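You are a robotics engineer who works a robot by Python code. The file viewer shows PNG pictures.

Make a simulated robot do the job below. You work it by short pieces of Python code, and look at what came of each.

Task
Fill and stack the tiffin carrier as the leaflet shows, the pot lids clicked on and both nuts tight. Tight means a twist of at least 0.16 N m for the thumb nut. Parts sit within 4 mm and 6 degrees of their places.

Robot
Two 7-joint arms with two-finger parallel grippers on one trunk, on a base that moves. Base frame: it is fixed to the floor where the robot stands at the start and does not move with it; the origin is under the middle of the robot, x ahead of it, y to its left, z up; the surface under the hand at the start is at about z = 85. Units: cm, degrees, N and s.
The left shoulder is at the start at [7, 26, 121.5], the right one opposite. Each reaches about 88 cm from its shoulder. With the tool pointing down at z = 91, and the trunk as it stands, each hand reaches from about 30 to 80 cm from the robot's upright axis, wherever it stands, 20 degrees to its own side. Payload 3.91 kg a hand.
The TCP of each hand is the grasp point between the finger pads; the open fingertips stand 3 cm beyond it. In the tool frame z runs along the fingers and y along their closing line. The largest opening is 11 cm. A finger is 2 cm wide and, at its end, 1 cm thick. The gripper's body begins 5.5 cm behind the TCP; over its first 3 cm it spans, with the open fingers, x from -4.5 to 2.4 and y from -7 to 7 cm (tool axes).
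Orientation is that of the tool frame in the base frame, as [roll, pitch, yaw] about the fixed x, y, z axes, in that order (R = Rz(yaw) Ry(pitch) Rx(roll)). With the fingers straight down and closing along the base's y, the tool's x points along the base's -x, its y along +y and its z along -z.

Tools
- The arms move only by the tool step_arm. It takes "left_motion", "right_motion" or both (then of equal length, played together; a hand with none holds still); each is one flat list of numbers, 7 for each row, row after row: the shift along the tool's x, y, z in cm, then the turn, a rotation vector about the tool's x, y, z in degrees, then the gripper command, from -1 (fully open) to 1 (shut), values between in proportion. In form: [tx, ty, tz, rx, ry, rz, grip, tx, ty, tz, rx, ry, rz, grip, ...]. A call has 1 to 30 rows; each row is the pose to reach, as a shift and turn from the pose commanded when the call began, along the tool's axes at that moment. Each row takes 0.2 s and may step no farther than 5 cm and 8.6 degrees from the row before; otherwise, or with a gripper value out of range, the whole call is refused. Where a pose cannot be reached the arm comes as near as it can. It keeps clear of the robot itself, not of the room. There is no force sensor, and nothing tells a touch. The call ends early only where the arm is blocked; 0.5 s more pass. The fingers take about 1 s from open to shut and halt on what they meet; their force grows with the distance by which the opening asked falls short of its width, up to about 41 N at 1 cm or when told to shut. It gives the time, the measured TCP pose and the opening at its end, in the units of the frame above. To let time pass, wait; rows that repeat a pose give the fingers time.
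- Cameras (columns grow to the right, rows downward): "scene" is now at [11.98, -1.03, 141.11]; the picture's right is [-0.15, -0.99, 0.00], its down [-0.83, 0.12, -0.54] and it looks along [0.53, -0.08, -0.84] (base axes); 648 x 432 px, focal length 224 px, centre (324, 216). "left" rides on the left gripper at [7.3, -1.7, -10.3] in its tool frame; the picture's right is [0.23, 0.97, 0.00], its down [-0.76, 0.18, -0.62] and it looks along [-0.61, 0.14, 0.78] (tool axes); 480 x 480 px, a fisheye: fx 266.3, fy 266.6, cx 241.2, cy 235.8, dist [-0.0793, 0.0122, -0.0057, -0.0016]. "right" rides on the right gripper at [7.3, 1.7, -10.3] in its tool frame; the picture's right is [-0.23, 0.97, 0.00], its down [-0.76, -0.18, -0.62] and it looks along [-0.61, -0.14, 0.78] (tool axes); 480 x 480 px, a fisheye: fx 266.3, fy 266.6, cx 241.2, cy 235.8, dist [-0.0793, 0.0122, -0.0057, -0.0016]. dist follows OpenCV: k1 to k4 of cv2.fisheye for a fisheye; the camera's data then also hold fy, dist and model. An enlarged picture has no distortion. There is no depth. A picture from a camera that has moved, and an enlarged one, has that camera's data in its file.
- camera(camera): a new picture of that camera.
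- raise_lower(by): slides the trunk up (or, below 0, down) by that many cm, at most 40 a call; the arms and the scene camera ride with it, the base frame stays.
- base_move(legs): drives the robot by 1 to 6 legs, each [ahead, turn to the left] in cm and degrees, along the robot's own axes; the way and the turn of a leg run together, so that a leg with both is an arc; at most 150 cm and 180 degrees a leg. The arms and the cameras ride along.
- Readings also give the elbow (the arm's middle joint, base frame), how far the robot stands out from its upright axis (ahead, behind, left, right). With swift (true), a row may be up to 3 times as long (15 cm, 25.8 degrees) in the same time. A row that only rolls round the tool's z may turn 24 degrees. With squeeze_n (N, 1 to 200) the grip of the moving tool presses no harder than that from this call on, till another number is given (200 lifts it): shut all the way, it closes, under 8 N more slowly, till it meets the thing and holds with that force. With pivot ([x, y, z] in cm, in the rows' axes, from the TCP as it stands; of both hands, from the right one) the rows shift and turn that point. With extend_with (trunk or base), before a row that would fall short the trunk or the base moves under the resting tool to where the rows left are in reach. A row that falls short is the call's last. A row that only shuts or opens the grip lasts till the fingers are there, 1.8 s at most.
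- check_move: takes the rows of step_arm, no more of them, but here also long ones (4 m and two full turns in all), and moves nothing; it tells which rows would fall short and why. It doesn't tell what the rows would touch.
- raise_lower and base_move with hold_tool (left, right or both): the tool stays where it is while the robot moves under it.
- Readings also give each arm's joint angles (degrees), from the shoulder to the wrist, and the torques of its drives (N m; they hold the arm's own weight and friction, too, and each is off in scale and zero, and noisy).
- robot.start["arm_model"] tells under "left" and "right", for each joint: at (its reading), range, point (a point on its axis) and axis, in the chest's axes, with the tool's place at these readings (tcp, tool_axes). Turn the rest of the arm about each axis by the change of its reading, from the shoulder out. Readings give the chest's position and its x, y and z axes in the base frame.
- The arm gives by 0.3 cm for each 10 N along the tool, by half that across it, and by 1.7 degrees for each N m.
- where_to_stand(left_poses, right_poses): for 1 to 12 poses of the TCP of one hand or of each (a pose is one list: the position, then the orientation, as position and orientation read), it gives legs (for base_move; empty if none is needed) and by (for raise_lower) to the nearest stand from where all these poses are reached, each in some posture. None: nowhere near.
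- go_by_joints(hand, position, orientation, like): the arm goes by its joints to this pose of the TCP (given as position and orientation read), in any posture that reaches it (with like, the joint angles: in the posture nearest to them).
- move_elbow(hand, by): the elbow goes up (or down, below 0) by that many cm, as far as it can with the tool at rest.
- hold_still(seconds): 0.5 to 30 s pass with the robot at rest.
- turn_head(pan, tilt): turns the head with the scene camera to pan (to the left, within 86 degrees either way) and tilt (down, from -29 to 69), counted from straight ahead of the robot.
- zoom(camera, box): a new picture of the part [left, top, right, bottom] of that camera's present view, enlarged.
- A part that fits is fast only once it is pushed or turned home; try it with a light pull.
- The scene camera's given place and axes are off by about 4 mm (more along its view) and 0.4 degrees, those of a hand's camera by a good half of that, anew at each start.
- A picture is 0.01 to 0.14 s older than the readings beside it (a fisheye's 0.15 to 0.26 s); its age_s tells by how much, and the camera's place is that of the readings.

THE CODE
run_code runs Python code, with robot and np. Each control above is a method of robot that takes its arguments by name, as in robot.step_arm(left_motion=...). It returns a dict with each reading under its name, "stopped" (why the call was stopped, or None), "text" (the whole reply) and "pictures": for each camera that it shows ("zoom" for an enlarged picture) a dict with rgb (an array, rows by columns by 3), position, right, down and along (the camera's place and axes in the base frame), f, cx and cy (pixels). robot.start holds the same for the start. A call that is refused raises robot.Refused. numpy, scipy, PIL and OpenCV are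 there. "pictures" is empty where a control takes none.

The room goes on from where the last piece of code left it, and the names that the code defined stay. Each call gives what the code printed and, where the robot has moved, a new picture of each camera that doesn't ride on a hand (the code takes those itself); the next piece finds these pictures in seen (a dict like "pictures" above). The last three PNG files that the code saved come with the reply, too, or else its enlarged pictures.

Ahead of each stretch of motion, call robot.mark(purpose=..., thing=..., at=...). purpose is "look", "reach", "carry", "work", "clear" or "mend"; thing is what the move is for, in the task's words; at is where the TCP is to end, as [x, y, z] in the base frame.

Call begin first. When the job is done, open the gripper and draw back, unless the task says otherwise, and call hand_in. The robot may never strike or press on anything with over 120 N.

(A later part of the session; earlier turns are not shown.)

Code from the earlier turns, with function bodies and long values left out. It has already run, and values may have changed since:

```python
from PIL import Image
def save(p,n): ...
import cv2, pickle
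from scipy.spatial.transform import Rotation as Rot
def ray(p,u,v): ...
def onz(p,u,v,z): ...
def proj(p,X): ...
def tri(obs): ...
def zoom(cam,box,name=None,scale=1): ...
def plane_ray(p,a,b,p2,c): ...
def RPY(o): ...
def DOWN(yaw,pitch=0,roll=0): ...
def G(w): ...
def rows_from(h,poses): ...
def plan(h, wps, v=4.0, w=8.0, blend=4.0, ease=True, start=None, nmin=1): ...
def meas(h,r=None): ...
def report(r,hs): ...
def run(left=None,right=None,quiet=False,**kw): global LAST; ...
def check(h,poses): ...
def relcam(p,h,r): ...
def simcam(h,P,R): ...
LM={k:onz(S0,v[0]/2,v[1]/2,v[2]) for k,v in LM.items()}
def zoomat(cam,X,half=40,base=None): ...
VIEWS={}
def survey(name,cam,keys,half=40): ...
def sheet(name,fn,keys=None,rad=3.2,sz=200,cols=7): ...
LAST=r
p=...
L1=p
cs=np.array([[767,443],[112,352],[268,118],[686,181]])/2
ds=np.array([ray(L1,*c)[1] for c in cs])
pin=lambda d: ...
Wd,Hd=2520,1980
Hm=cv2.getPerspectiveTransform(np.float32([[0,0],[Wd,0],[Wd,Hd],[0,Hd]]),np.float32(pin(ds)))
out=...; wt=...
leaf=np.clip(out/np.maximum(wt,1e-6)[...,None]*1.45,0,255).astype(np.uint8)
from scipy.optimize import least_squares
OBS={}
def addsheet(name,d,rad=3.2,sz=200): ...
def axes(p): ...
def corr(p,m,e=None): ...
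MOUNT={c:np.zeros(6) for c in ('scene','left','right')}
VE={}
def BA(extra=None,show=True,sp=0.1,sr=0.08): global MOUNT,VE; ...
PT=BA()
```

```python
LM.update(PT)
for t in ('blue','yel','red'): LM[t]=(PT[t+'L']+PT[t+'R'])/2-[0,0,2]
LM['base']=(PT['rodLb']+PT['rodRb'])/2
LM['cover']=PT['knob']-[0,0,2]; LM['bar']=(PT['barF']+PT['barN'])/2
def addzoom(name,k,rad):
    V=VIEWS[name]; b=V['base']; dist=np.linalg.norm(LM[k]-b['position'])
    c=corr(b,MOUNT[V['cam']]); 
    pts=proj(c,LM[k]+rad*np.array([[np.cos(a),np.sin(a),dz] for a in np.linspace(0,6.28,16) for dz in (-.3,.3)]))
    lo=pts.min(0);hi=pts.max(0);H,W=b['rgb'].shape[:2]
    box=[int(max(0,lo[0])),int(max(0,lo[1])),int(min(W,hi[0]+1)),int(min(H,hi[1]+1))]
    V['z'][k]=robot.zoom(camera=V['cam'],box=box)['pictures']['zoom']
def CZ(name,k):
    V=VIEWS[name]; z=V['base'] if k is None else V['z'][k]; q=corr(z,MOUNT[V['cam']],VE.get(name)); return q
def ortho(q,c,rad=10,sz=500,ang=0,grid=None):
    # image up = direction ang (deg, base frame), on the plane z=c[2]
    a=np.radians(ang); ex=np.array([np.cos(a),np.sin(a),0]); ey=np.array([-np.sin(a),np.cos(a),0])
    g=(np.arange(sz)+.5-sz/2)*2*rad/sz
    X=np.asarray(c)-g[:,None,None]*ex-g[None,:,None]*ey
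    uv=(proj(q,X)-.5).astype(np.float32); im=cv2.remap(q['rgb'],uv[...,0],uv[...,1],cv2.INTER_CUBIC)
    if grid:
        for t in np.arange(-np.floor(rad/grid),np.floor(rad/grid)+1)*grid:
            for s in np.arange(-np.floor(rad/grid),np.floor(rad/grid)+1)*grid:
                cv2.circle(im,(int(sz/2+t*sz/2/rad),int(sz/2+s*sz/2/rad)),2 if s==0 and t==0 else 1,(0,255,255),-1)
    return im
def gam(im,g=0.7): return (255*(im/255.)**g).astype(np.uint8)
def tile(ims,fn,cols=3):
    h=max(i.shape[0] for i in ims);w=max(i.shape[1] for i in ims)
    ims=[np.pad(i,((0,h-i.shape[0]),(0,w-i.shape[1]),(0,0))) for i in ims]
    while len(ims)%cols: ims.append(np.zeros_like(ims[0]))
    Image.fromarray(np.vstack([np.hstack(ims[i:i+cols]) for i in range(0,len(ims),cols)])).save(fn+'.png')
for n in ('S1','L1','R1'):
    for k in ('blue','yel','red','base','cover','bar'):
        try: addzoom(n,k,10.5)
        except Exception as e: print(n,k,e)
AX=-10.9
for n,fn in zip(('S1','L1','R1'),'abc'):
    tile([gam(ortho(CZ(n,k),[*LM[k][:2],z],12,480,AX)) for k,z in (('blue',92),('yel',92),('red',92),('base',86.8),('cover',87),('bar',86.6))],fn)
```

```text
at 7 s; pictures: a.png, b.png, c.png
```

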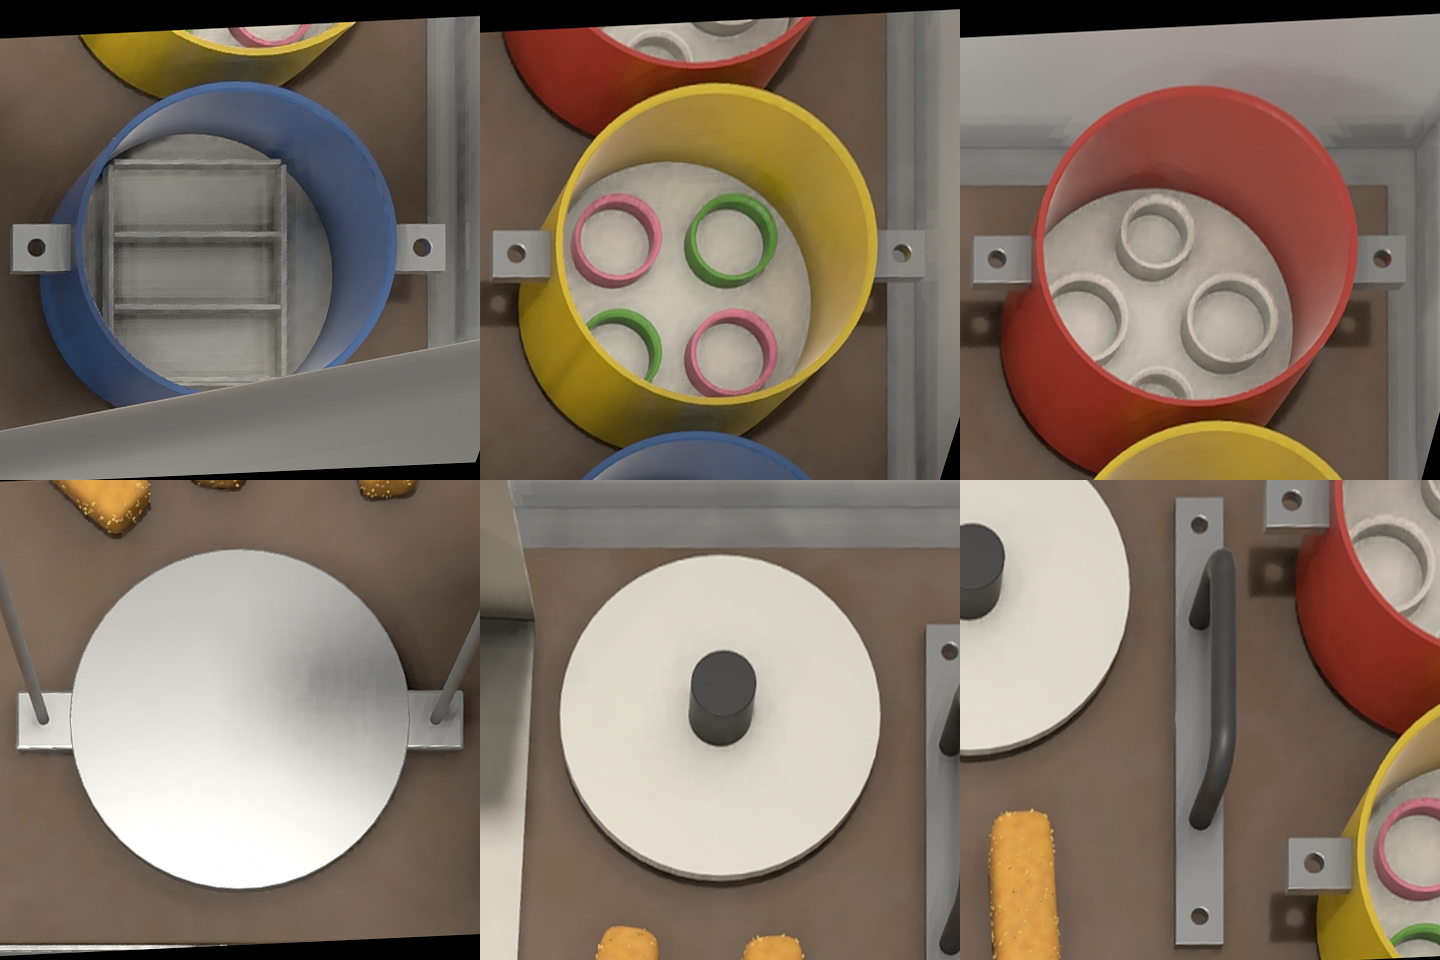

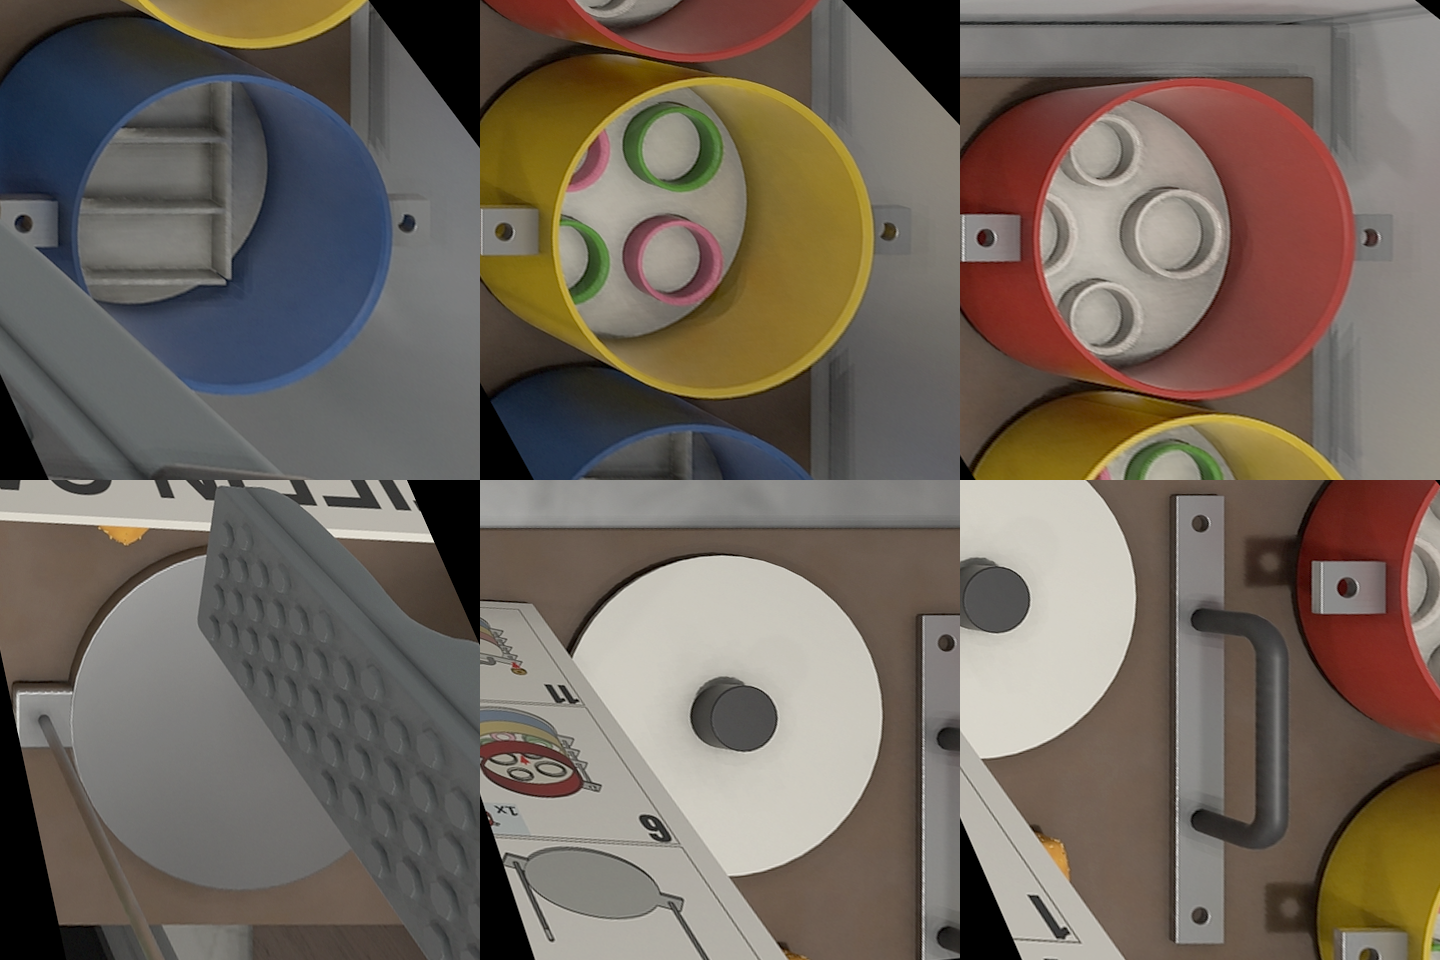

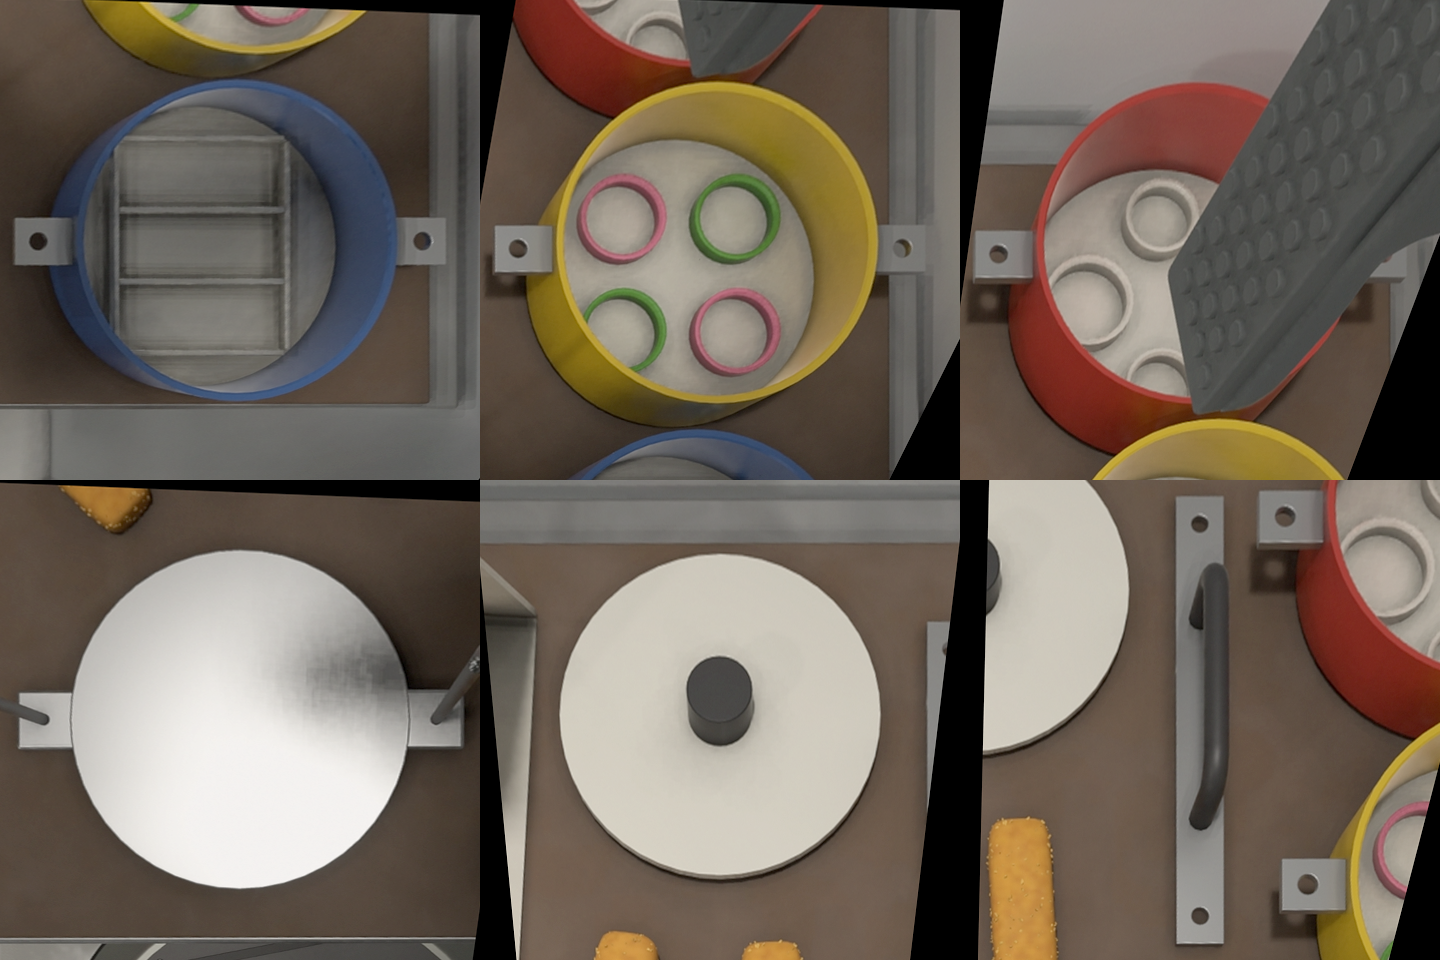

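```python
from scipy.ndimage import map_coordinates, gaussian_filter1d, gaussian_filter
def samp(q,X):
    uv=proj(q,X)-.5; im=q['rgb'].astype(np.float32); H,W=im.shape[:2]
    ok=(uv[...,0]>1)&(uv[...,0]<W-2)&(uv[...,1]>1)&(uv[...,1]<H-2)
    return np.stack([map_coordinates(im[...,i],[uv[...,1],uv[...,0]],order=1,mode='nearest') for i in range(3)],-1),ok
def edges(q,c,r,w,N=90,sign=0,arc=None,B=None,minfrac=0.25):
    a=np.linspace(0,2*np.pi,N,endpoint=False) if arc is None else np.radians(np.linspace(*arc,N)); t=np.linspace(-w,w,41)
    e=np.stack([np.cos(a),np.sin(a),0*a],1)
    if B is not None: e=B.apply(e)
    X=np.asarray(c)+e[:,None,:]*(r+t)[None,:,None]; I,ok=samp(q,X)
    g=gaussian_filter1d(np.sqrt(I+4),1.5,axis=1,order=1)
    m=np.linalg.norm(g,axis=2) if not sign else np.maximum(sign*g.sum(2),0)
    j=m[:,2:-2].argmax(1)+2; i=np.arange(N); y0,y1,y2=m[i,j-1],m[i,j],m[i,j+1]
    dj=np.clip(0.5*(y0-y2)/np.minimum(y0-2*y1+y2,-1e-9),-.5,.5)
    good=ok.all(1)&(j>2)&(j<38)&(y1>minfrac*np.percentile(y1,75))
    rr=r-w+(j+dj)*w/20
    return proj(q,np.asarray(c)+e*rr[:,None])[good]
def rays(q,uv):
    d=((uv[:,0]-q['cx'])/q['f'])[:,None]*q['right']+((uv[:,1]-q['cy'])/q['f'])[:,None]*q['down']+q['along']; return d
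def fitc(qs,c,r,free='xyzr',ws=(0.3,0.15,0.1),sign=0,arcs=None,ret=False):
    x=np.array([*c,r],float); idx=['xyzr'.index(k) for k in free]
    for w in ws:
        E=[rays(q,edges(q,x[:3],x[3],w,sign=sign,arc=arcs[i] if arcs else None)) for i,q in enumerate(qs)]
        def f(y):
            xx=x.copy();xx[idx]=y; return np.concatenate([np.linalg.norm((q['position']+d*((xx[2]-q['position'][2])/d[:,2])[:,None])[:,:2]-xx[:2],axis=1)-xx[3] for q,d in zip(qs,E)])
        s=least_squares(f,x[idx],loss='cauchy',f_scale=max(w/6,0.015)); x[idx]=s.x
    e=np.abs(f(s.x)); info=(len(e),round(float(np.median(e)),3))
    return x,info
def Q(k,views=('S0','S1','L0','L1','R0','R1')): return [CZ(n,k) for n in views if k in VIEWS[n]['z']]
ex=np.array([np.cos(np.radians(AX)),np.sin(np.radians(AX)),0]);ey=np.array([-ex[1],ex[0],0]);ez=np.array([0,0,1.])
for k in ('blue','yel','red'):
    c=LM[k].copy();c[2]=91.65
    print(k,c,'outer',*fitc(Q(k),c,8.0,ws=(.2,.12,.1)),'inner',*fitc(Q(k),c,7.6,ws=(.15,.1,.1)))
    c[2]=86.6; print('floor',*fitc(Q(k),c,7.6,ws=(.4,.2,.1)))
c=LM['base'].copy();print('base',*fitc(Q('base'),c,8.45))
c=LM['cover'].copy();c[2]=86.8;print('cover',*fitc(Q('cover'),c,8.0)); print('knob',*fitc(Q('cover'),PT['knob'],1.55,ws=(.2,.1)))
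for k in ('g1','g2','p1','p2'): print(k,*fitc(Q(k),PT[k],1.3),*fitc(Q(k),PT[k],2.25))
for k in ('pot1','pot2'): print(k,*fitc(Q(k),PT[k],1.6,ws=(.15,.1)))
print('lid2',*fitc(Q('lid2',('S0','S1','L0','R0','R1')),PT['lid2'],2.2))
LM['lid1']=np.array([45.3,39.6,87.0]);print('lid1',*fitc(Q('lid1',('S0','S1','L0','R1')),LM['lid1'],2.2,ws=(.6,.3,.2,.1)))
for k in ('nutL','nutR'): print(k,*fitc(Q(k,('S0','S1','L0','R0','R1')),PT[k],1.38),*fitc(Q(k,('S0','S1','L0','R0','R1')),PT[k],.36,ws=(.1,.08)))
for k in ('blueL','yelL','barN'): print(k,*fitc(Q(k),PT[k],.45,ws=(.12,.08)))
print('rod',*fitc(Q('rodLt',('S0','S1','L0','R0','R1')),PT['rodLt'],.22,ws=(.08,.06)))
def vert(q,c,rad=3.2,sz=400):
    # vertical plane through c that faces the camera; grid 0.5 cm
    d=np.asarray(c)-q['position'];d[2]=0;d/=np.linalg.norm(d);rt=np.cross(d,ez);g=(np.arange(sz)+.5-sz/2)*2*rad/sz
    X=np.asarray(c)-g[:,None,None]*ez+g[None,:,None]*rt
    uv=(proj(q,X)-.5).astype(np.float32); im=gam(cv2.remap(q['rgb'],uv[...,0],uv[...,1],cv2.INTER_CUBIC))
    for t in np.arange(-3,3.1,.5):
        for s in np.arange(-3,3.1,.5): cv2.circle(im,(int(sz/2+t*sz/2/rad),int(sz/2+s*sz/2/rad)),2 if (s==0 or t==0) else 1,(0,255,255),-1)
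    return im
tile([vert(CZ('S0',k),[*LM[k][:2],z]) for k,z in (('p2',88),('pot1',88),('lid2',87),('nutL',87),('lime1',87.5),('rodLt',106))]+[vert(CZ('R0',k),[*LM[k][:2],z]) for k,z in (('pot2',88),('rodLt',106),('nutL',87))],'a')
```

```text
blue [ 27.53 -35.6   91.65] outer [ 27.53 -35.6   91.67   8.09] (240, 0.015) inner [ 27.53 -35.6   91.56   7.68] (219, 0.016)
floor [ 27.53 -35.6   86.85   7.7 ] (141, 0.018)
yel [ 44.5  -39.88  91.65] outer [ 44.49 -39.88  91.72   8.09] (269, 0.01) inner [ 44.49 -39.88  91.59   7.68] (270, 0.016)
floor [ 44.72 -40.18  86.34   7.79] (147, 0.031)
red [ 61.27 -42.03  91.65] outer [ 61.27 -42.04  91.72   8.08] (239, 0.026) inner [ 61.28 -42.05  91.63   7.7 ] (157, 0.019)
floor [ 61.41 -42.1   86.87   7.64] (127, 0.028)
base [35.15 -7.52 86.85  8.47] (230, 0.023)
cover [ 65.23 -17.88  87.1    8.02] (248, 0.014)
knob [ 65.22 -17.88  88.85   1.59] (208, 0.019)
g1 [35.76 27.51 88.91  1.2 ] (540, 0.012) [35.76 27.51 88.77  2.15] (531, 0.018)
g2 [34.44 20.63 88.91  1.2 ] (540, 0.013) [34.44 20.64 88.75  2.16] (516, 0.017)
p1 [42.01 33.61 88.9   1.2 ] (540, 0.013) [42.   33.61 88.74  2.16] (525, 0.02)
p2 [42.64 26.19 88.91  1.2 ] (540, 0.012) [42.64 26.19 88.74  2.16] (523, 0.015)
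pot1 [49.51 24.87 88.89  1.56] (540, 0.018)
pot2 [48.18 17.99 88.9   1.55] (540, 0.015)
lid2 [46.32  7.55 87.07  2.12] (449, 0.018)
lid1 [44.97 39.67 87.01  2.12] (357, 0.013)
nutL [53.54  8.81 87.51  1.35] (311, 0.019) [53.57  8.82 87.52  0.32] (449, 0.017)
nutR [ 26.2  -20.19  87.59   1.38] (450, 0.014) [ 26.19 -20.2   87.59   0.32] (449, 0.013)
blueL [ 29.37 -25.97  90.98   0.45] (538, 0.012)
yelL [ 46.35 -30.26  90.97   0.46] (540, 0.015)
barN [ 47.37 -26.27  86.56   0.42] (540, 0.013)
rod [ 36.99   2.1  107.37   0.2 ] (450, 0.013)
at 7 s; pictures: a.png
```

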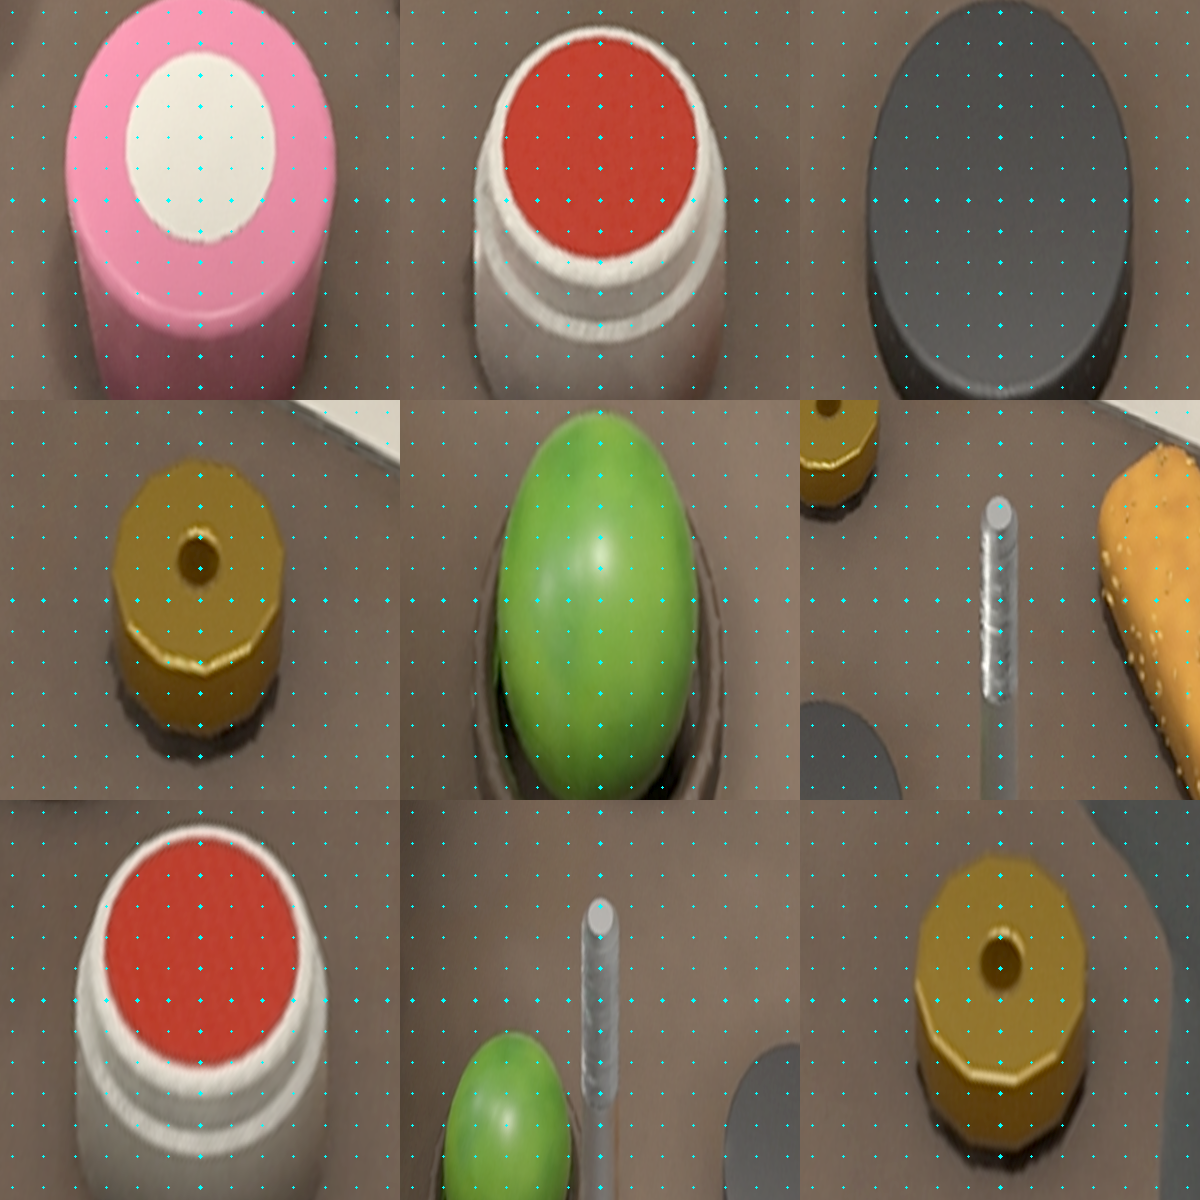

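```python
def plane_view(q,c,e1,e2,rad=12,sz=720,grid=1,g=0.6):
    # image right = e1, image up = e2
    t=(np.arange(sz)+.5-sz/2)*2*rad/sz
    X=np.asarray(c)-t[:,None,None]*np.asarray(e2)+t[None,:,None]*np.asarray(e1)
    uv=(proj(q,X)-.5).astype(np.float32); im=gam(cv2.remap(q['rgb'],uv[...,0],uv[...,1],cv2.INTER_CUBIC),g)
    n=int(rad/grid)
    for i in range(-n,n+1):
        for j in range(-n,n+1): cv2.circle(im,(int(sz/2+i*grid*sz/2/rad),int(sz/2+j*grid*sz/2/rad)),2 if (i==0 or j==0) else 1,(0,255,255) if (i%5 or j%5) else (255,0,0),-1)
    return im
def snap(cam,X,rad,e=None):
    b=robot.camera(camera=cam)['pictures'][cam]; c=corr(b,MOUNT[cam]); H,W=b['rgb'].shape[:2]
    dd=np.array([[i,j,k] for i in (-1,0,1) for j in (-1,0,1) for k in (-1,0,1) if (i,j,k)!=(0,0,0)],float); dd/=np.linalg.norm(dd,axis=1,keepdims=True)
    pts=proj(c,np.asarray(X)+rad*dd); lo=pts.min(0);hi=pts.max(0)
    box=[int(max(0,lo[0])),int(max(0,lo[1])),int(min(W,hi[0]+1)),int(min(H,hi[1]+1))]
    return corr(robot.zoom(camera=cam,box=box)['pictures']['zoom'],MOUNT[cam],e)
Pr,Rr_=meas('right');Pl,Rl=meas('left')
qr=snap('scene',Pr+[0,0,8],15,VE['S1']);ql=snap('scene',Pl+[0,0,8],15,VE['S1'])
Image.fromarray(gam(qr['rgb'],.55)).resize((1296,864),Image.LANCZOS).save('a.png')
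tile([plane_view(qr,Pr+Rr_.apply([0,0,-7]),-Rr_.apply([0,1,0]),-Rr_.apply([0,0,1])),plane_view(ql,Pl+Rl.apply([0,0,-7]),-Rl.apply([0,1,0]),-Rl.apply([0,0,1]))],'b',2)
for k in ('f1','f2','f3'):
    LM[k]=LM[k]+[-2.2,0,1.0]
    for n in ('S1','R1'): addzoom(n,k,6)
tile([gam(ortho(CZ(n,k),[*LM[k][:2],88],6,480,AX,1)) for n in ('S1','R1') for k in ('f1','f2','f3')],'c')
```

```text
at 7 s; pictures: a.png, b.png, c.png
```

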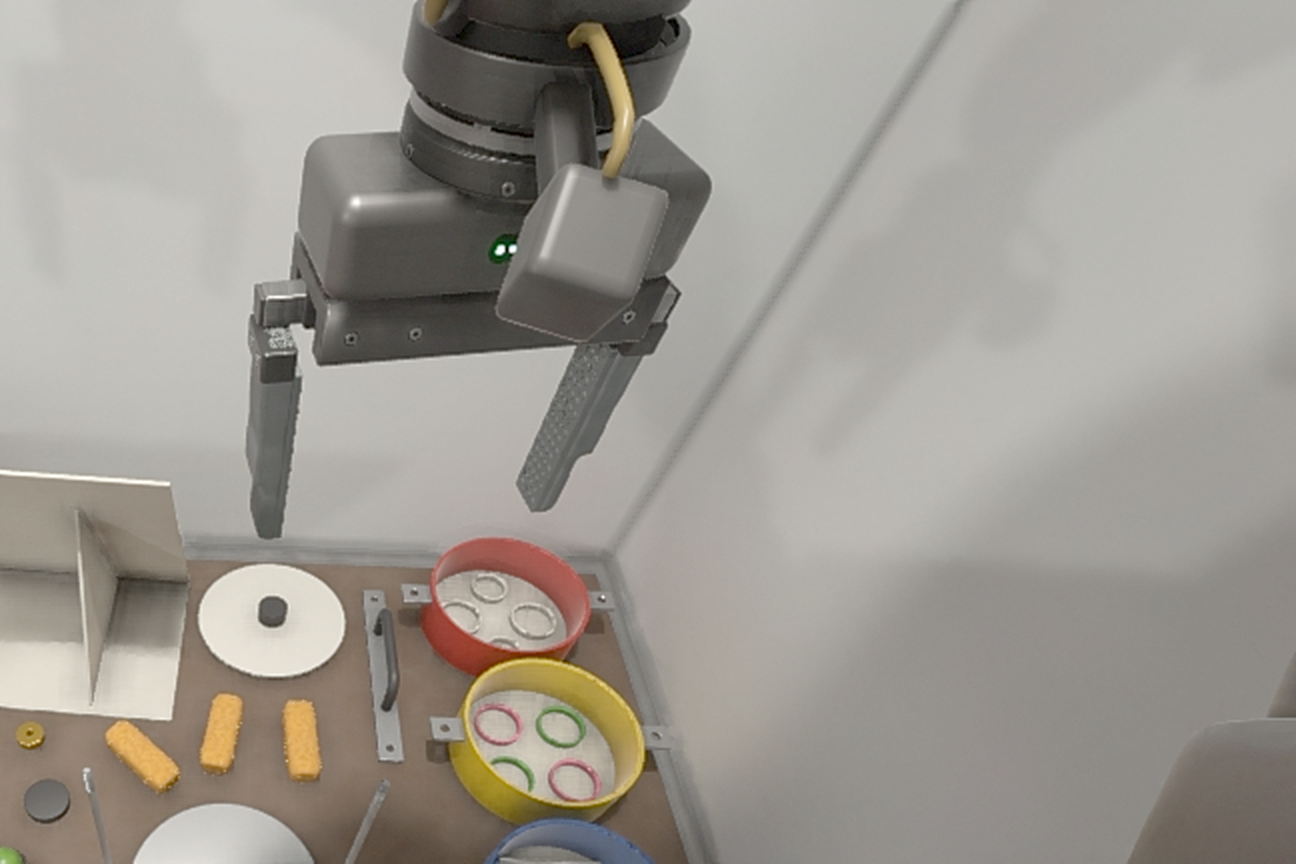

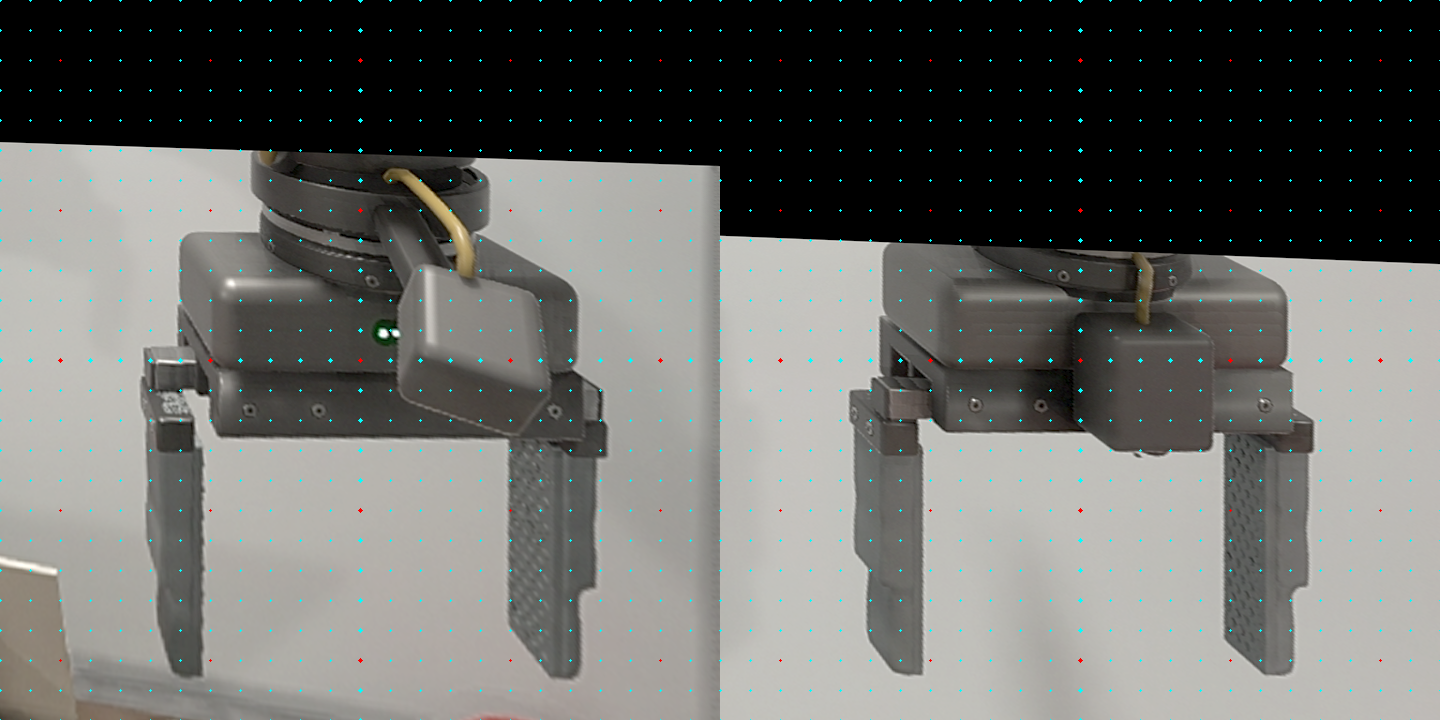

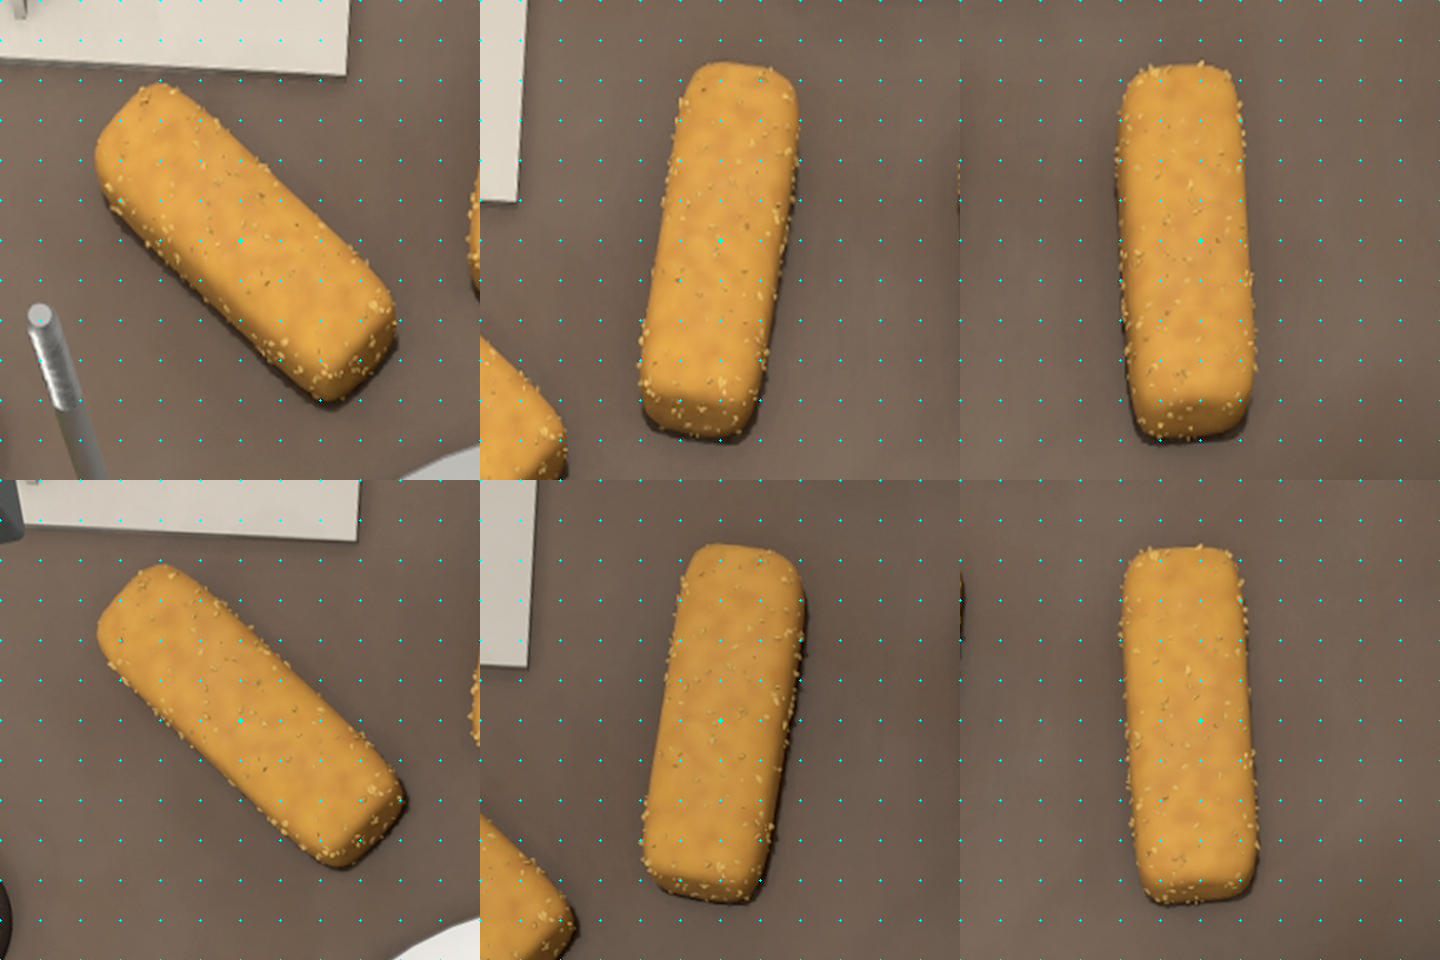

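```python
TC={'blue':np.array([27.53,-35.6,0]),'yel':np.array([44.49,-39.88,0]),'red':np.array([61.27,-42.04,0])}
tile([gam(ortho(CZ(n,k),TC[k]+[0,0,87.5],8,480,AX,1)) for n in ('S1','R1','L1') for k in ('blue','yel','red')],'a')
AM=robot.start['arm_model']
def FK(h,q,chest=None):
    m=AM[h]; chest=np.array(LAST['chest position']) if chest is None else chest
    Rm=np.eye(3);t=np.zeros(3);pts=[];axs=[]
    for i in range(7):
        p=np.array(m['point'][i]);a=np.array(m['axis'][i]);a=a/np.linalg.norm(a)
        pts.append(Rm@p+t+chest);axs.append(Rm@a)
        Ri=Rot.from_rotvec(a*np.radians(q[i]-m['at'][i])).as_matrix()
        t=Rm@(p-Ri@p)+t;Rm=Rm@Ri
    return Rm@np.array(m['tcp'])+t+chest,Rot.from_matrix(Rm@np.array(m['tool_axes']).T),np.array(pts),np.array(axs)
for h in ('left','right'):
    p,R,pts,_=FK(h,LAST[h+'_joint angles']);print(p,R.as_euler('xyz',degrees=True),pts[3],LAST[h+'_position'],LAST[h+'_elbow'])
def IK(h,P,R,q0,n=60,chest=None):
    q=np.array(q0,float);rg=np.array(AM[h]['range'])
    for _ in range(n):
        p,Rq,pts,axs=FK(h,q,chest); e=np.r_[P-p,(R*Rq.inv()).as_rotvec()*20]
        if np.linalg.norm(e)<0.01: break
        J=np.vstack([np.cross(axs,p-pts).T,axs.T*20]); free=np.ones(7)
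        for _ in range(3):
            Jf=J*free; dq=Jf.T@np.linalg.solve(Jf@Jf.T+0.5*np.eye(6),e); dq=np.degrees(dq); dq*=min(1,10/np.abs(dq).max())
            bad=((q+dq<rg[:,0])|(q+dq>rg[:,1]))&(free>0)
            if not bad.any(): break
            free[bad]=0
        q=np.clip(q+dq,rg[:,0],rg[:,1])
    return q,np.linalg.norm(e)
CORNER=np.array([70.0,-58.8,0])
def wallR(p): return (np.asarray(p)-CORNER)@ey
def simpath(h,pl,q0=None,chest=None,verbose=True):
    q=np.array(LAST[h+'_joint angles'] if q0 is None else q0,float);out=[]
    for P,R,g in pl:
        q,e=IK(h,P,R,q,chest=chest);el=FK(h,q,chest)[2][3];out.append((q,e,el))
    if verbose: print('q',q.round(0),'maxerr',round(max(o[1] for o in out),2),'elbow',el,'min wall',round(min(wallR(o[2]) for o in out),1))
    return q
def rim(k,ang,r=7.9): return TC[k]+r*(np.cos(np.radians(ang))*ex+np.sin(np.radians(ang))*ey)
for k,ang,yaw in (('blue',28,AX+28+90),('blue',180,AX+90),('blue',150,AX+60),('yel',180,AX+90),('yel',150,AX+60),('red',180,AX+90),('red',150,AX+60)):
    g=rim(k,ang)+[0,0,91]; pl=plan('right',[(g+[0,0,12],DOWN(yaw),None),(g,None,None)])
    print(k,ang,g);simpath('right',pl);print(check('right',pl)['text'])
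print(check('right',pl).keys())
```

```text
[ 67.78  12.   127.14] [179.81  -4.06 -16.89] [ 39.71  18.33 148.99] [67.93, 11.98, 127.14] [40.02, 18.44, 148.93]
[ 36.04 -13.86 130.81] [-179.99   -0.03 -179.91] [ 33.71 -38.63 155.2 ] [36.06, -13.9, 130.8] [33.81, -38.94, 155.37]
blue 28 [ 35.08 -33.28  91.  ]
q [ 100.   43. -146.  128.  -45.  -21. -125.] maxerr 0.0 elbow [ 35.81 -50.59 133.76] min wall 0.4
every row is in reach
blue 180 [ 19.77 -34.11  91.  ]
q [  85.   59. -143.  142.  -47.  -39. -103.] maxerr 9.4 elbow [ 28.02 -57.29 126.96] min wall -9.6
right hand would fall short: row 4, 5, 6, 7, 8, 9, 10, 11, 12, 13, 14, 15, 16, 17 (row 4: joint 4 at its end (1 is at the shoulder); short by 0.7 cm and 2.0 degrees; the last pose is in reach with the trunk moved by 5.0 cm; with extend_with the robot looks for a place from which the rows are in reach)
blue 150 [ 21.56 -30.43  91.  ]
q [  85.   43. -142.  144.  -51.  -42.  -54.] maxerr 8.05 elbow [ 35.58 -50.48 126.43] min wall -1.0
right hand would fall short: row 5, 6, 7, 8, 9, 10, 11, 12, 13, 14, 15, 16, 17, 18, 19, 20 (row 5: joint 4 at its end (1 is at the shoulder); short by 0.6 cm and 2.0 degrees; the last pose is in reach with the trunk moved by 5.0 cm; with extend_with the robot looks for a place from which the rows are in reach)
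yel 180 [ 36.73 -38.39  91.  ]
q [  82.   61. -112.  122.  -66.  -19. -111.] maxerr 0.0 elbow [ 27.5  -57.67 127.22] min wall -8.0
every row is in reach
yel 150 [ 38.52 -34.71  91.  ]
q [  81.   54. -110.  121.  -69.  -18.  -75.] maxerr 0.0 elbow [ 30.91 -55.04 126.37] min wall -4.7
every row is in reach
red 180 [ 53.51 -40.55  91.  ]
q [  86.   45. -115.   84.  -63.    0. -130.] maxerr 0.0 elbow [ 35.41 -50.98 128.33] min wall -0.6
every row is in reach
red 150 [ 55.3  -36.87  91.  ]
q [  86.   40. -113.   81.  -64.    0.  -98.] maxerr 0.0 elbow [ 37.5 -48.3 127.8] min wall 2.3
every row is in reach
dict_keys(['stopped', 'text', 'every row is in reach', 'pictures'])
at 7 s; pictures: scene, a.png
```

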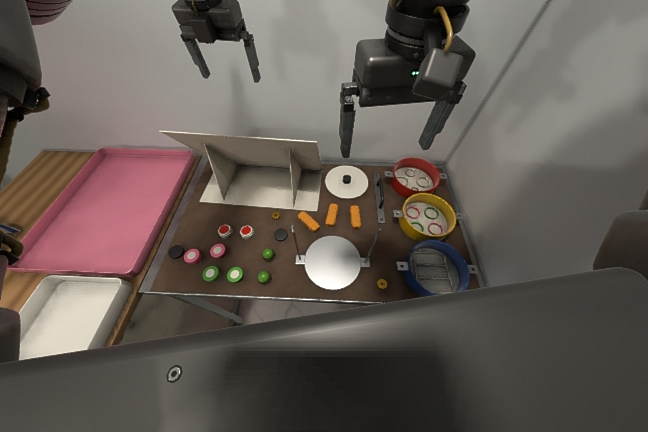

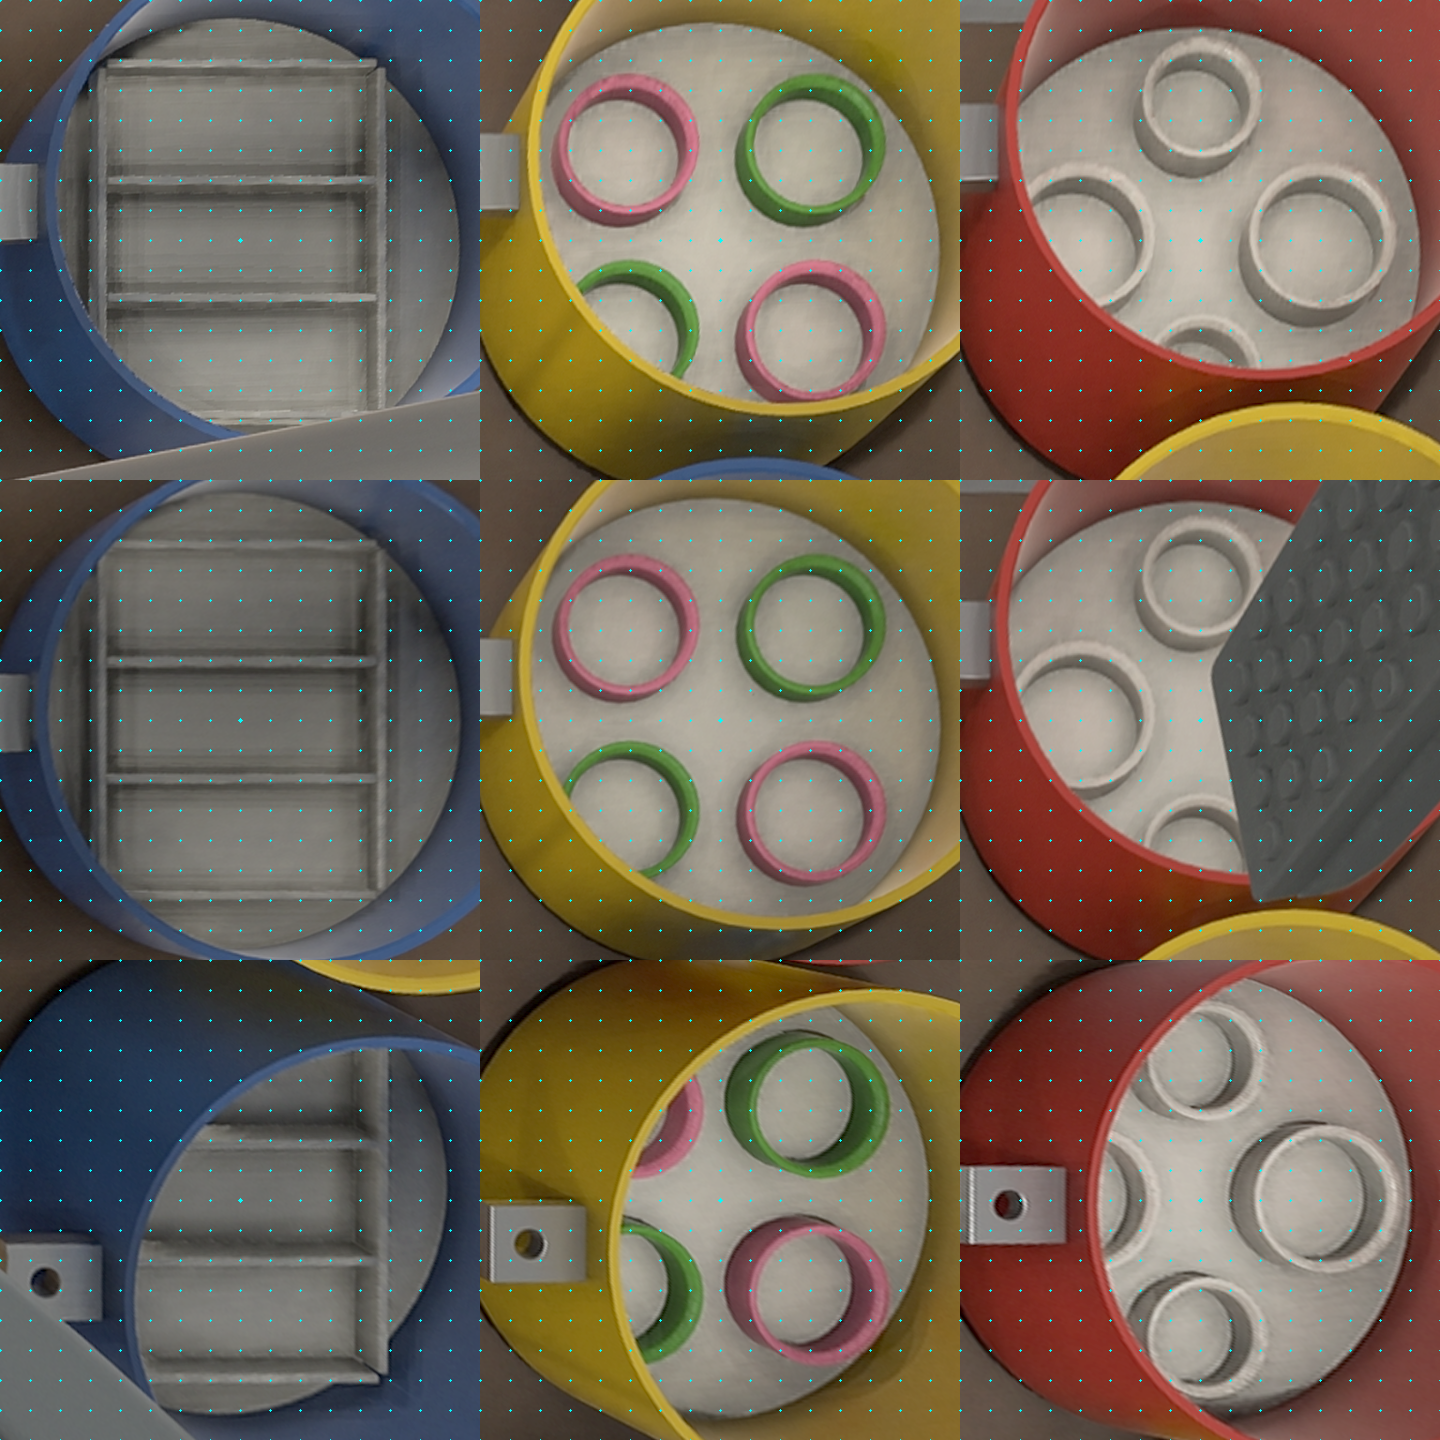

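```python
import itertools
def FKf(h,q,chest):
    m=AMF[h]; Rm=np.eye(3);t=np.zeros(3);pts=np.zeros((7,3));axs=np.zeros((7,3))
    for i in range(7):
        p=m['p'][i];pts[i]=Rm@p+t+chest;axs[i]=Rm@m['a'][i];th=np.radians(q[i]-m['at'][i])
        Ri=np.eye(3)+np.sin(th)*m['K'][i]+(1-np.cos(th))*m['K2'][i]; t=Rm@(p-Ri@p)+t;Rm=Rm@Ri
    return Rm@m['tcp']+t+chest,Rm@m['T'],pts,axs
AMF={}
for h in AM:
    a=np.array(AM[h]['axis']);a/=np.linalg.norm(a,axis=1,keepdims=True)
    K=np.array([[[0,-z,y],[z,0,-x],[-y,x,0]] for x,y,z in a])
    AMF[h]=dict(p=np.array(AM[h]['point']),a=a,K=K,K2=K@K,at=np.array(AM[h]['at']),tcp=np.array(AM[h]['tcp']),T=Rot.from_matrix(np.array(AM[h]['tool_axes']).T).as_matrix(),rg=np.array(AM[h]['range']))
def IKf(h,P,R,q0,chest,fix=None,n=60):
    q=np.array(q0,float);rg=AMF[h]['rg'];Rt=R.as_matrix()
    for _ in range(n):
        p,Rq,pts,axs=FKf(h,q,chest); e=np.r_[P-p,cv2.Rodrigues(Rt@Rq.T)[0].ravel()*20]
        if np.linalg.norm(e)<0.02: break
        J=np.vstack([np.cross(axs,p-pts).T,axs.T*20]); free=np.ones(7)
        if fix is not None: free[fix]=0
        for _ in range(3):
            Jf=J*free; dq=np.degrees(Jf.T@np.linalg.solve(Jf@Jf.T+0.5*np.eye(6),e)); dq*=min(1,20/np.abs(dq).max())
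            bad=((q+dq<rg[:,0])|(q+dq>rg[:,1]))&(free>0)
            if not bad.any(): break
            free[bad]=0
        q=np.clip(q+dq,rg[:,0],rg[:,1])
    return q,np.linalg.norm(e),pts[3]
rng=np.random.default_rng(0)
def explore(h,P,R,cz,n=25):
    S=[]
    for i in range(n):
        rg=AMF[h]['rg'];q0=rng.uniform(rg[:,0],rg[:,1]); q0[6]=0
        if i<n*0.6: q0=np.array([90,30,rng.uniform(-147,-60),110,-50,0,rng.uniform(-120,120)])
        q,e,el=IKf(h,P,R,q0,np.array([0,0,cz]),fix=2 if i<n*0.6 else None)
        if e<0.05: S.append((wallR(el),q,el))
    return sorted(S,key=lambda s:-s[0])
for k,ang,yaw in (('blue',28,AX+28+90),('yel',150,AX+60),('red',150,AX+60)):
    g=rim(k,ang)+[0,0,91]
    for cz in (101.5,111.5,121.5,131.5,141.5):
        S=explore('right',g,DOWN(yaw),cz)
        print(k,cz,len(S),[(round(s[0],1),s[1].round(0).tolist(),s[2].round(0).tolist()) for s in (S[:1]+S[-1:])])
```

```text
blue 101.5 8 [(np.float64(2.3), [-17.0, 145.0, 20.0, 140.0, -43.0, 26.0, -116.0], [19.0, -47.0, 131.0]), (np.float64(-4.8), [141.0, 54.0, -118.0, 141.0, -77.0, 30.0, -113.0], [24.0, -55.0, 120.0])]
blue 111.5 8 [(np.float64(33.9), [134.0, -16.0, 137.0, 142.0, 39.0, 5.0, -128.0], [35.0, -18.0, 135.0]), (np.float64(-3.6), [128.0, 52.0, -128.0, 144.0, -69.0, 9.0, -112.0], [28.0, -54.0, 126.0])]
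blue 121.5 9 [(np.float64(38.8), [104.0, -23.0, 122.0, 139.0, 63.0, -10.0, -127.0], [42.0, -14.0, 129.0]), (np.float64(-4.6), [91.0, 56.0, -102.0, 139.0, -82.0, -8.0, -115.0], [30.0, -56.0, 121.0])]
blue 131.5 10 [(np.float64(0.2), [96.0, 46.0, -139.0, 128.0, -50.0, -22.0, -125.0], [35.0, -52.0, 132.0]), (np.float64(-4.5), [64.0, 55.0, -89.0, 127.0, -82.0, -24.0, -127.0], [29.0, -55.0, 121.0])]
blue 141.5 14 [(np.float64(30.3), [4.0, -17.0, 44.0, 113.0, -49.0, -110.0, 76.0], [12.0, -17.0, 105.0]), (np.float64(-3.7), [40.0, 52.0, -73.0, 111.0, -77.0, -35.0, -147.0], [24.0, -54.0, 122.0])]
yel 101.5 11 [(np.float64(35.8), [143.0, -21.0, 127.0, 133.0, 47.0, 27.0, -65.0], [30.0, -15.0, 129.0]), (np.float64(-4.8), [135.0, 54.0, -113.0, 133.0, -83.0, 28.0, -64.0], [25.0, -55.0, 118.0])]
yel 111.5 17 [(np.float64(38.2), [121.0, -23.0, 119.0, 135.0, 59.0, 10.0, -67.0], [38.0, -14.0, 129.0]), (np.float64(-4.8), [-61.0, 124.0, 64.0, 135.0, -78.0, 10.0, -62.0], [28.0, -56.0, 122.0])]
yel 121.5 16 [(np.float64(36.0), [110.0, -18.0, 130.0, 131.0, 52.0, -6.0, -64.0], [42.0, -17.0, 132.0]), (np.float64(-4.9), [92.0, 57.0, -103.0, 131.0, -81.0, -6.0, -66.0], [30.0, -56.0, 122.0])]
yel 131.5 18 [(np.float64(32.6), [100.0, -11.0, 143.0, 122.0, 40.0, -15.0, -58.0], [44.0, -21.0, 136.0]), (np.float64(-4.6), [63.0, 56.0, -83.0, 120.0, -83.0, -21.0, -77.0], [28.0, -55.0, 121.0])]
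code19:22: RuntimeWarning: divide by zero encountered in scalar divide
  Jf=J*free; dq=np.degrees(Jf.T@np.linalg.solve(Jf@Jf.T+0.5*np.eye(6),e)); dq*=min(1,20/np.abs(dq).max())
yel 141.5 22 [(np.float64(36.9), [77.0, -19.0, 128.0, 107.0, 52.0, -23.0, -43.0], [42.0, -16.0, 132.0]), (np.float64(-3.3), [45.0, 51.0, -76.0, 104.0, -74.0, -31.0, -94.0], [26.0, -54.0, 124.0])]
red 101.5 11 [(np.float64(34.5), [118.0, -17.0, 106.0, 89.0, 83.0, 27.0, -29.0], [40.0, -18.0, 118.0]), (np.float64(4.7), [128.0, 37.0, -128.0, 90.0, -78.0, 30.0, -93.0], [33.0, -47.0, 120.0])]
red 111.5 12 [(np.float64(35.7), [108.0, -18.0, 109.0, 92.0, 76.0, 16.0, -33.0], [42.0, -17.0, 122.0]), (np.float64(2.4), [109.0, 43.0, -112.0, 91.0, -81.0, 14.0, -93.0], [35.0, -50.0, 120.0])]
red 121.5 16 [(np.float64(29.5), [112.0, -7.0, 144.0, 94.0, 38.0, 19.0, -45.0], [43.0, -23.0, 134.0]), (np.float64(2.1), [89.0, 44.0, -97.0, 87.0, -82.0, 0.0, -96.0], [36.0, -50.0, 121.0])]
red 131.5 17 [(np.float64(35.2), [77.0, -17.0, 96.0, 77.0, 78.0, -10.0, -19.0], [43.0, -18.0, 123.0]), (np.float64(3.3), [74.0, 42.0, -89.0, 77.0, -78.0, -10.0, -105.0], [36.0, -49.0, 123.0])]
red 141.5 23 [(np.float64(20.9), [31.0, 6.0, -4.0, 61.0, 70.0, -98.0, 62.0], [29.0, -30.0, 111.0]), (np.float64(6.2), [62.0, 36.0, -85.0, 62.0, -68.0, -14.0, -117.0], [36.0, -46.0, 127.0])]
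at 7 s; pictures: none, as the robot has not moved
```

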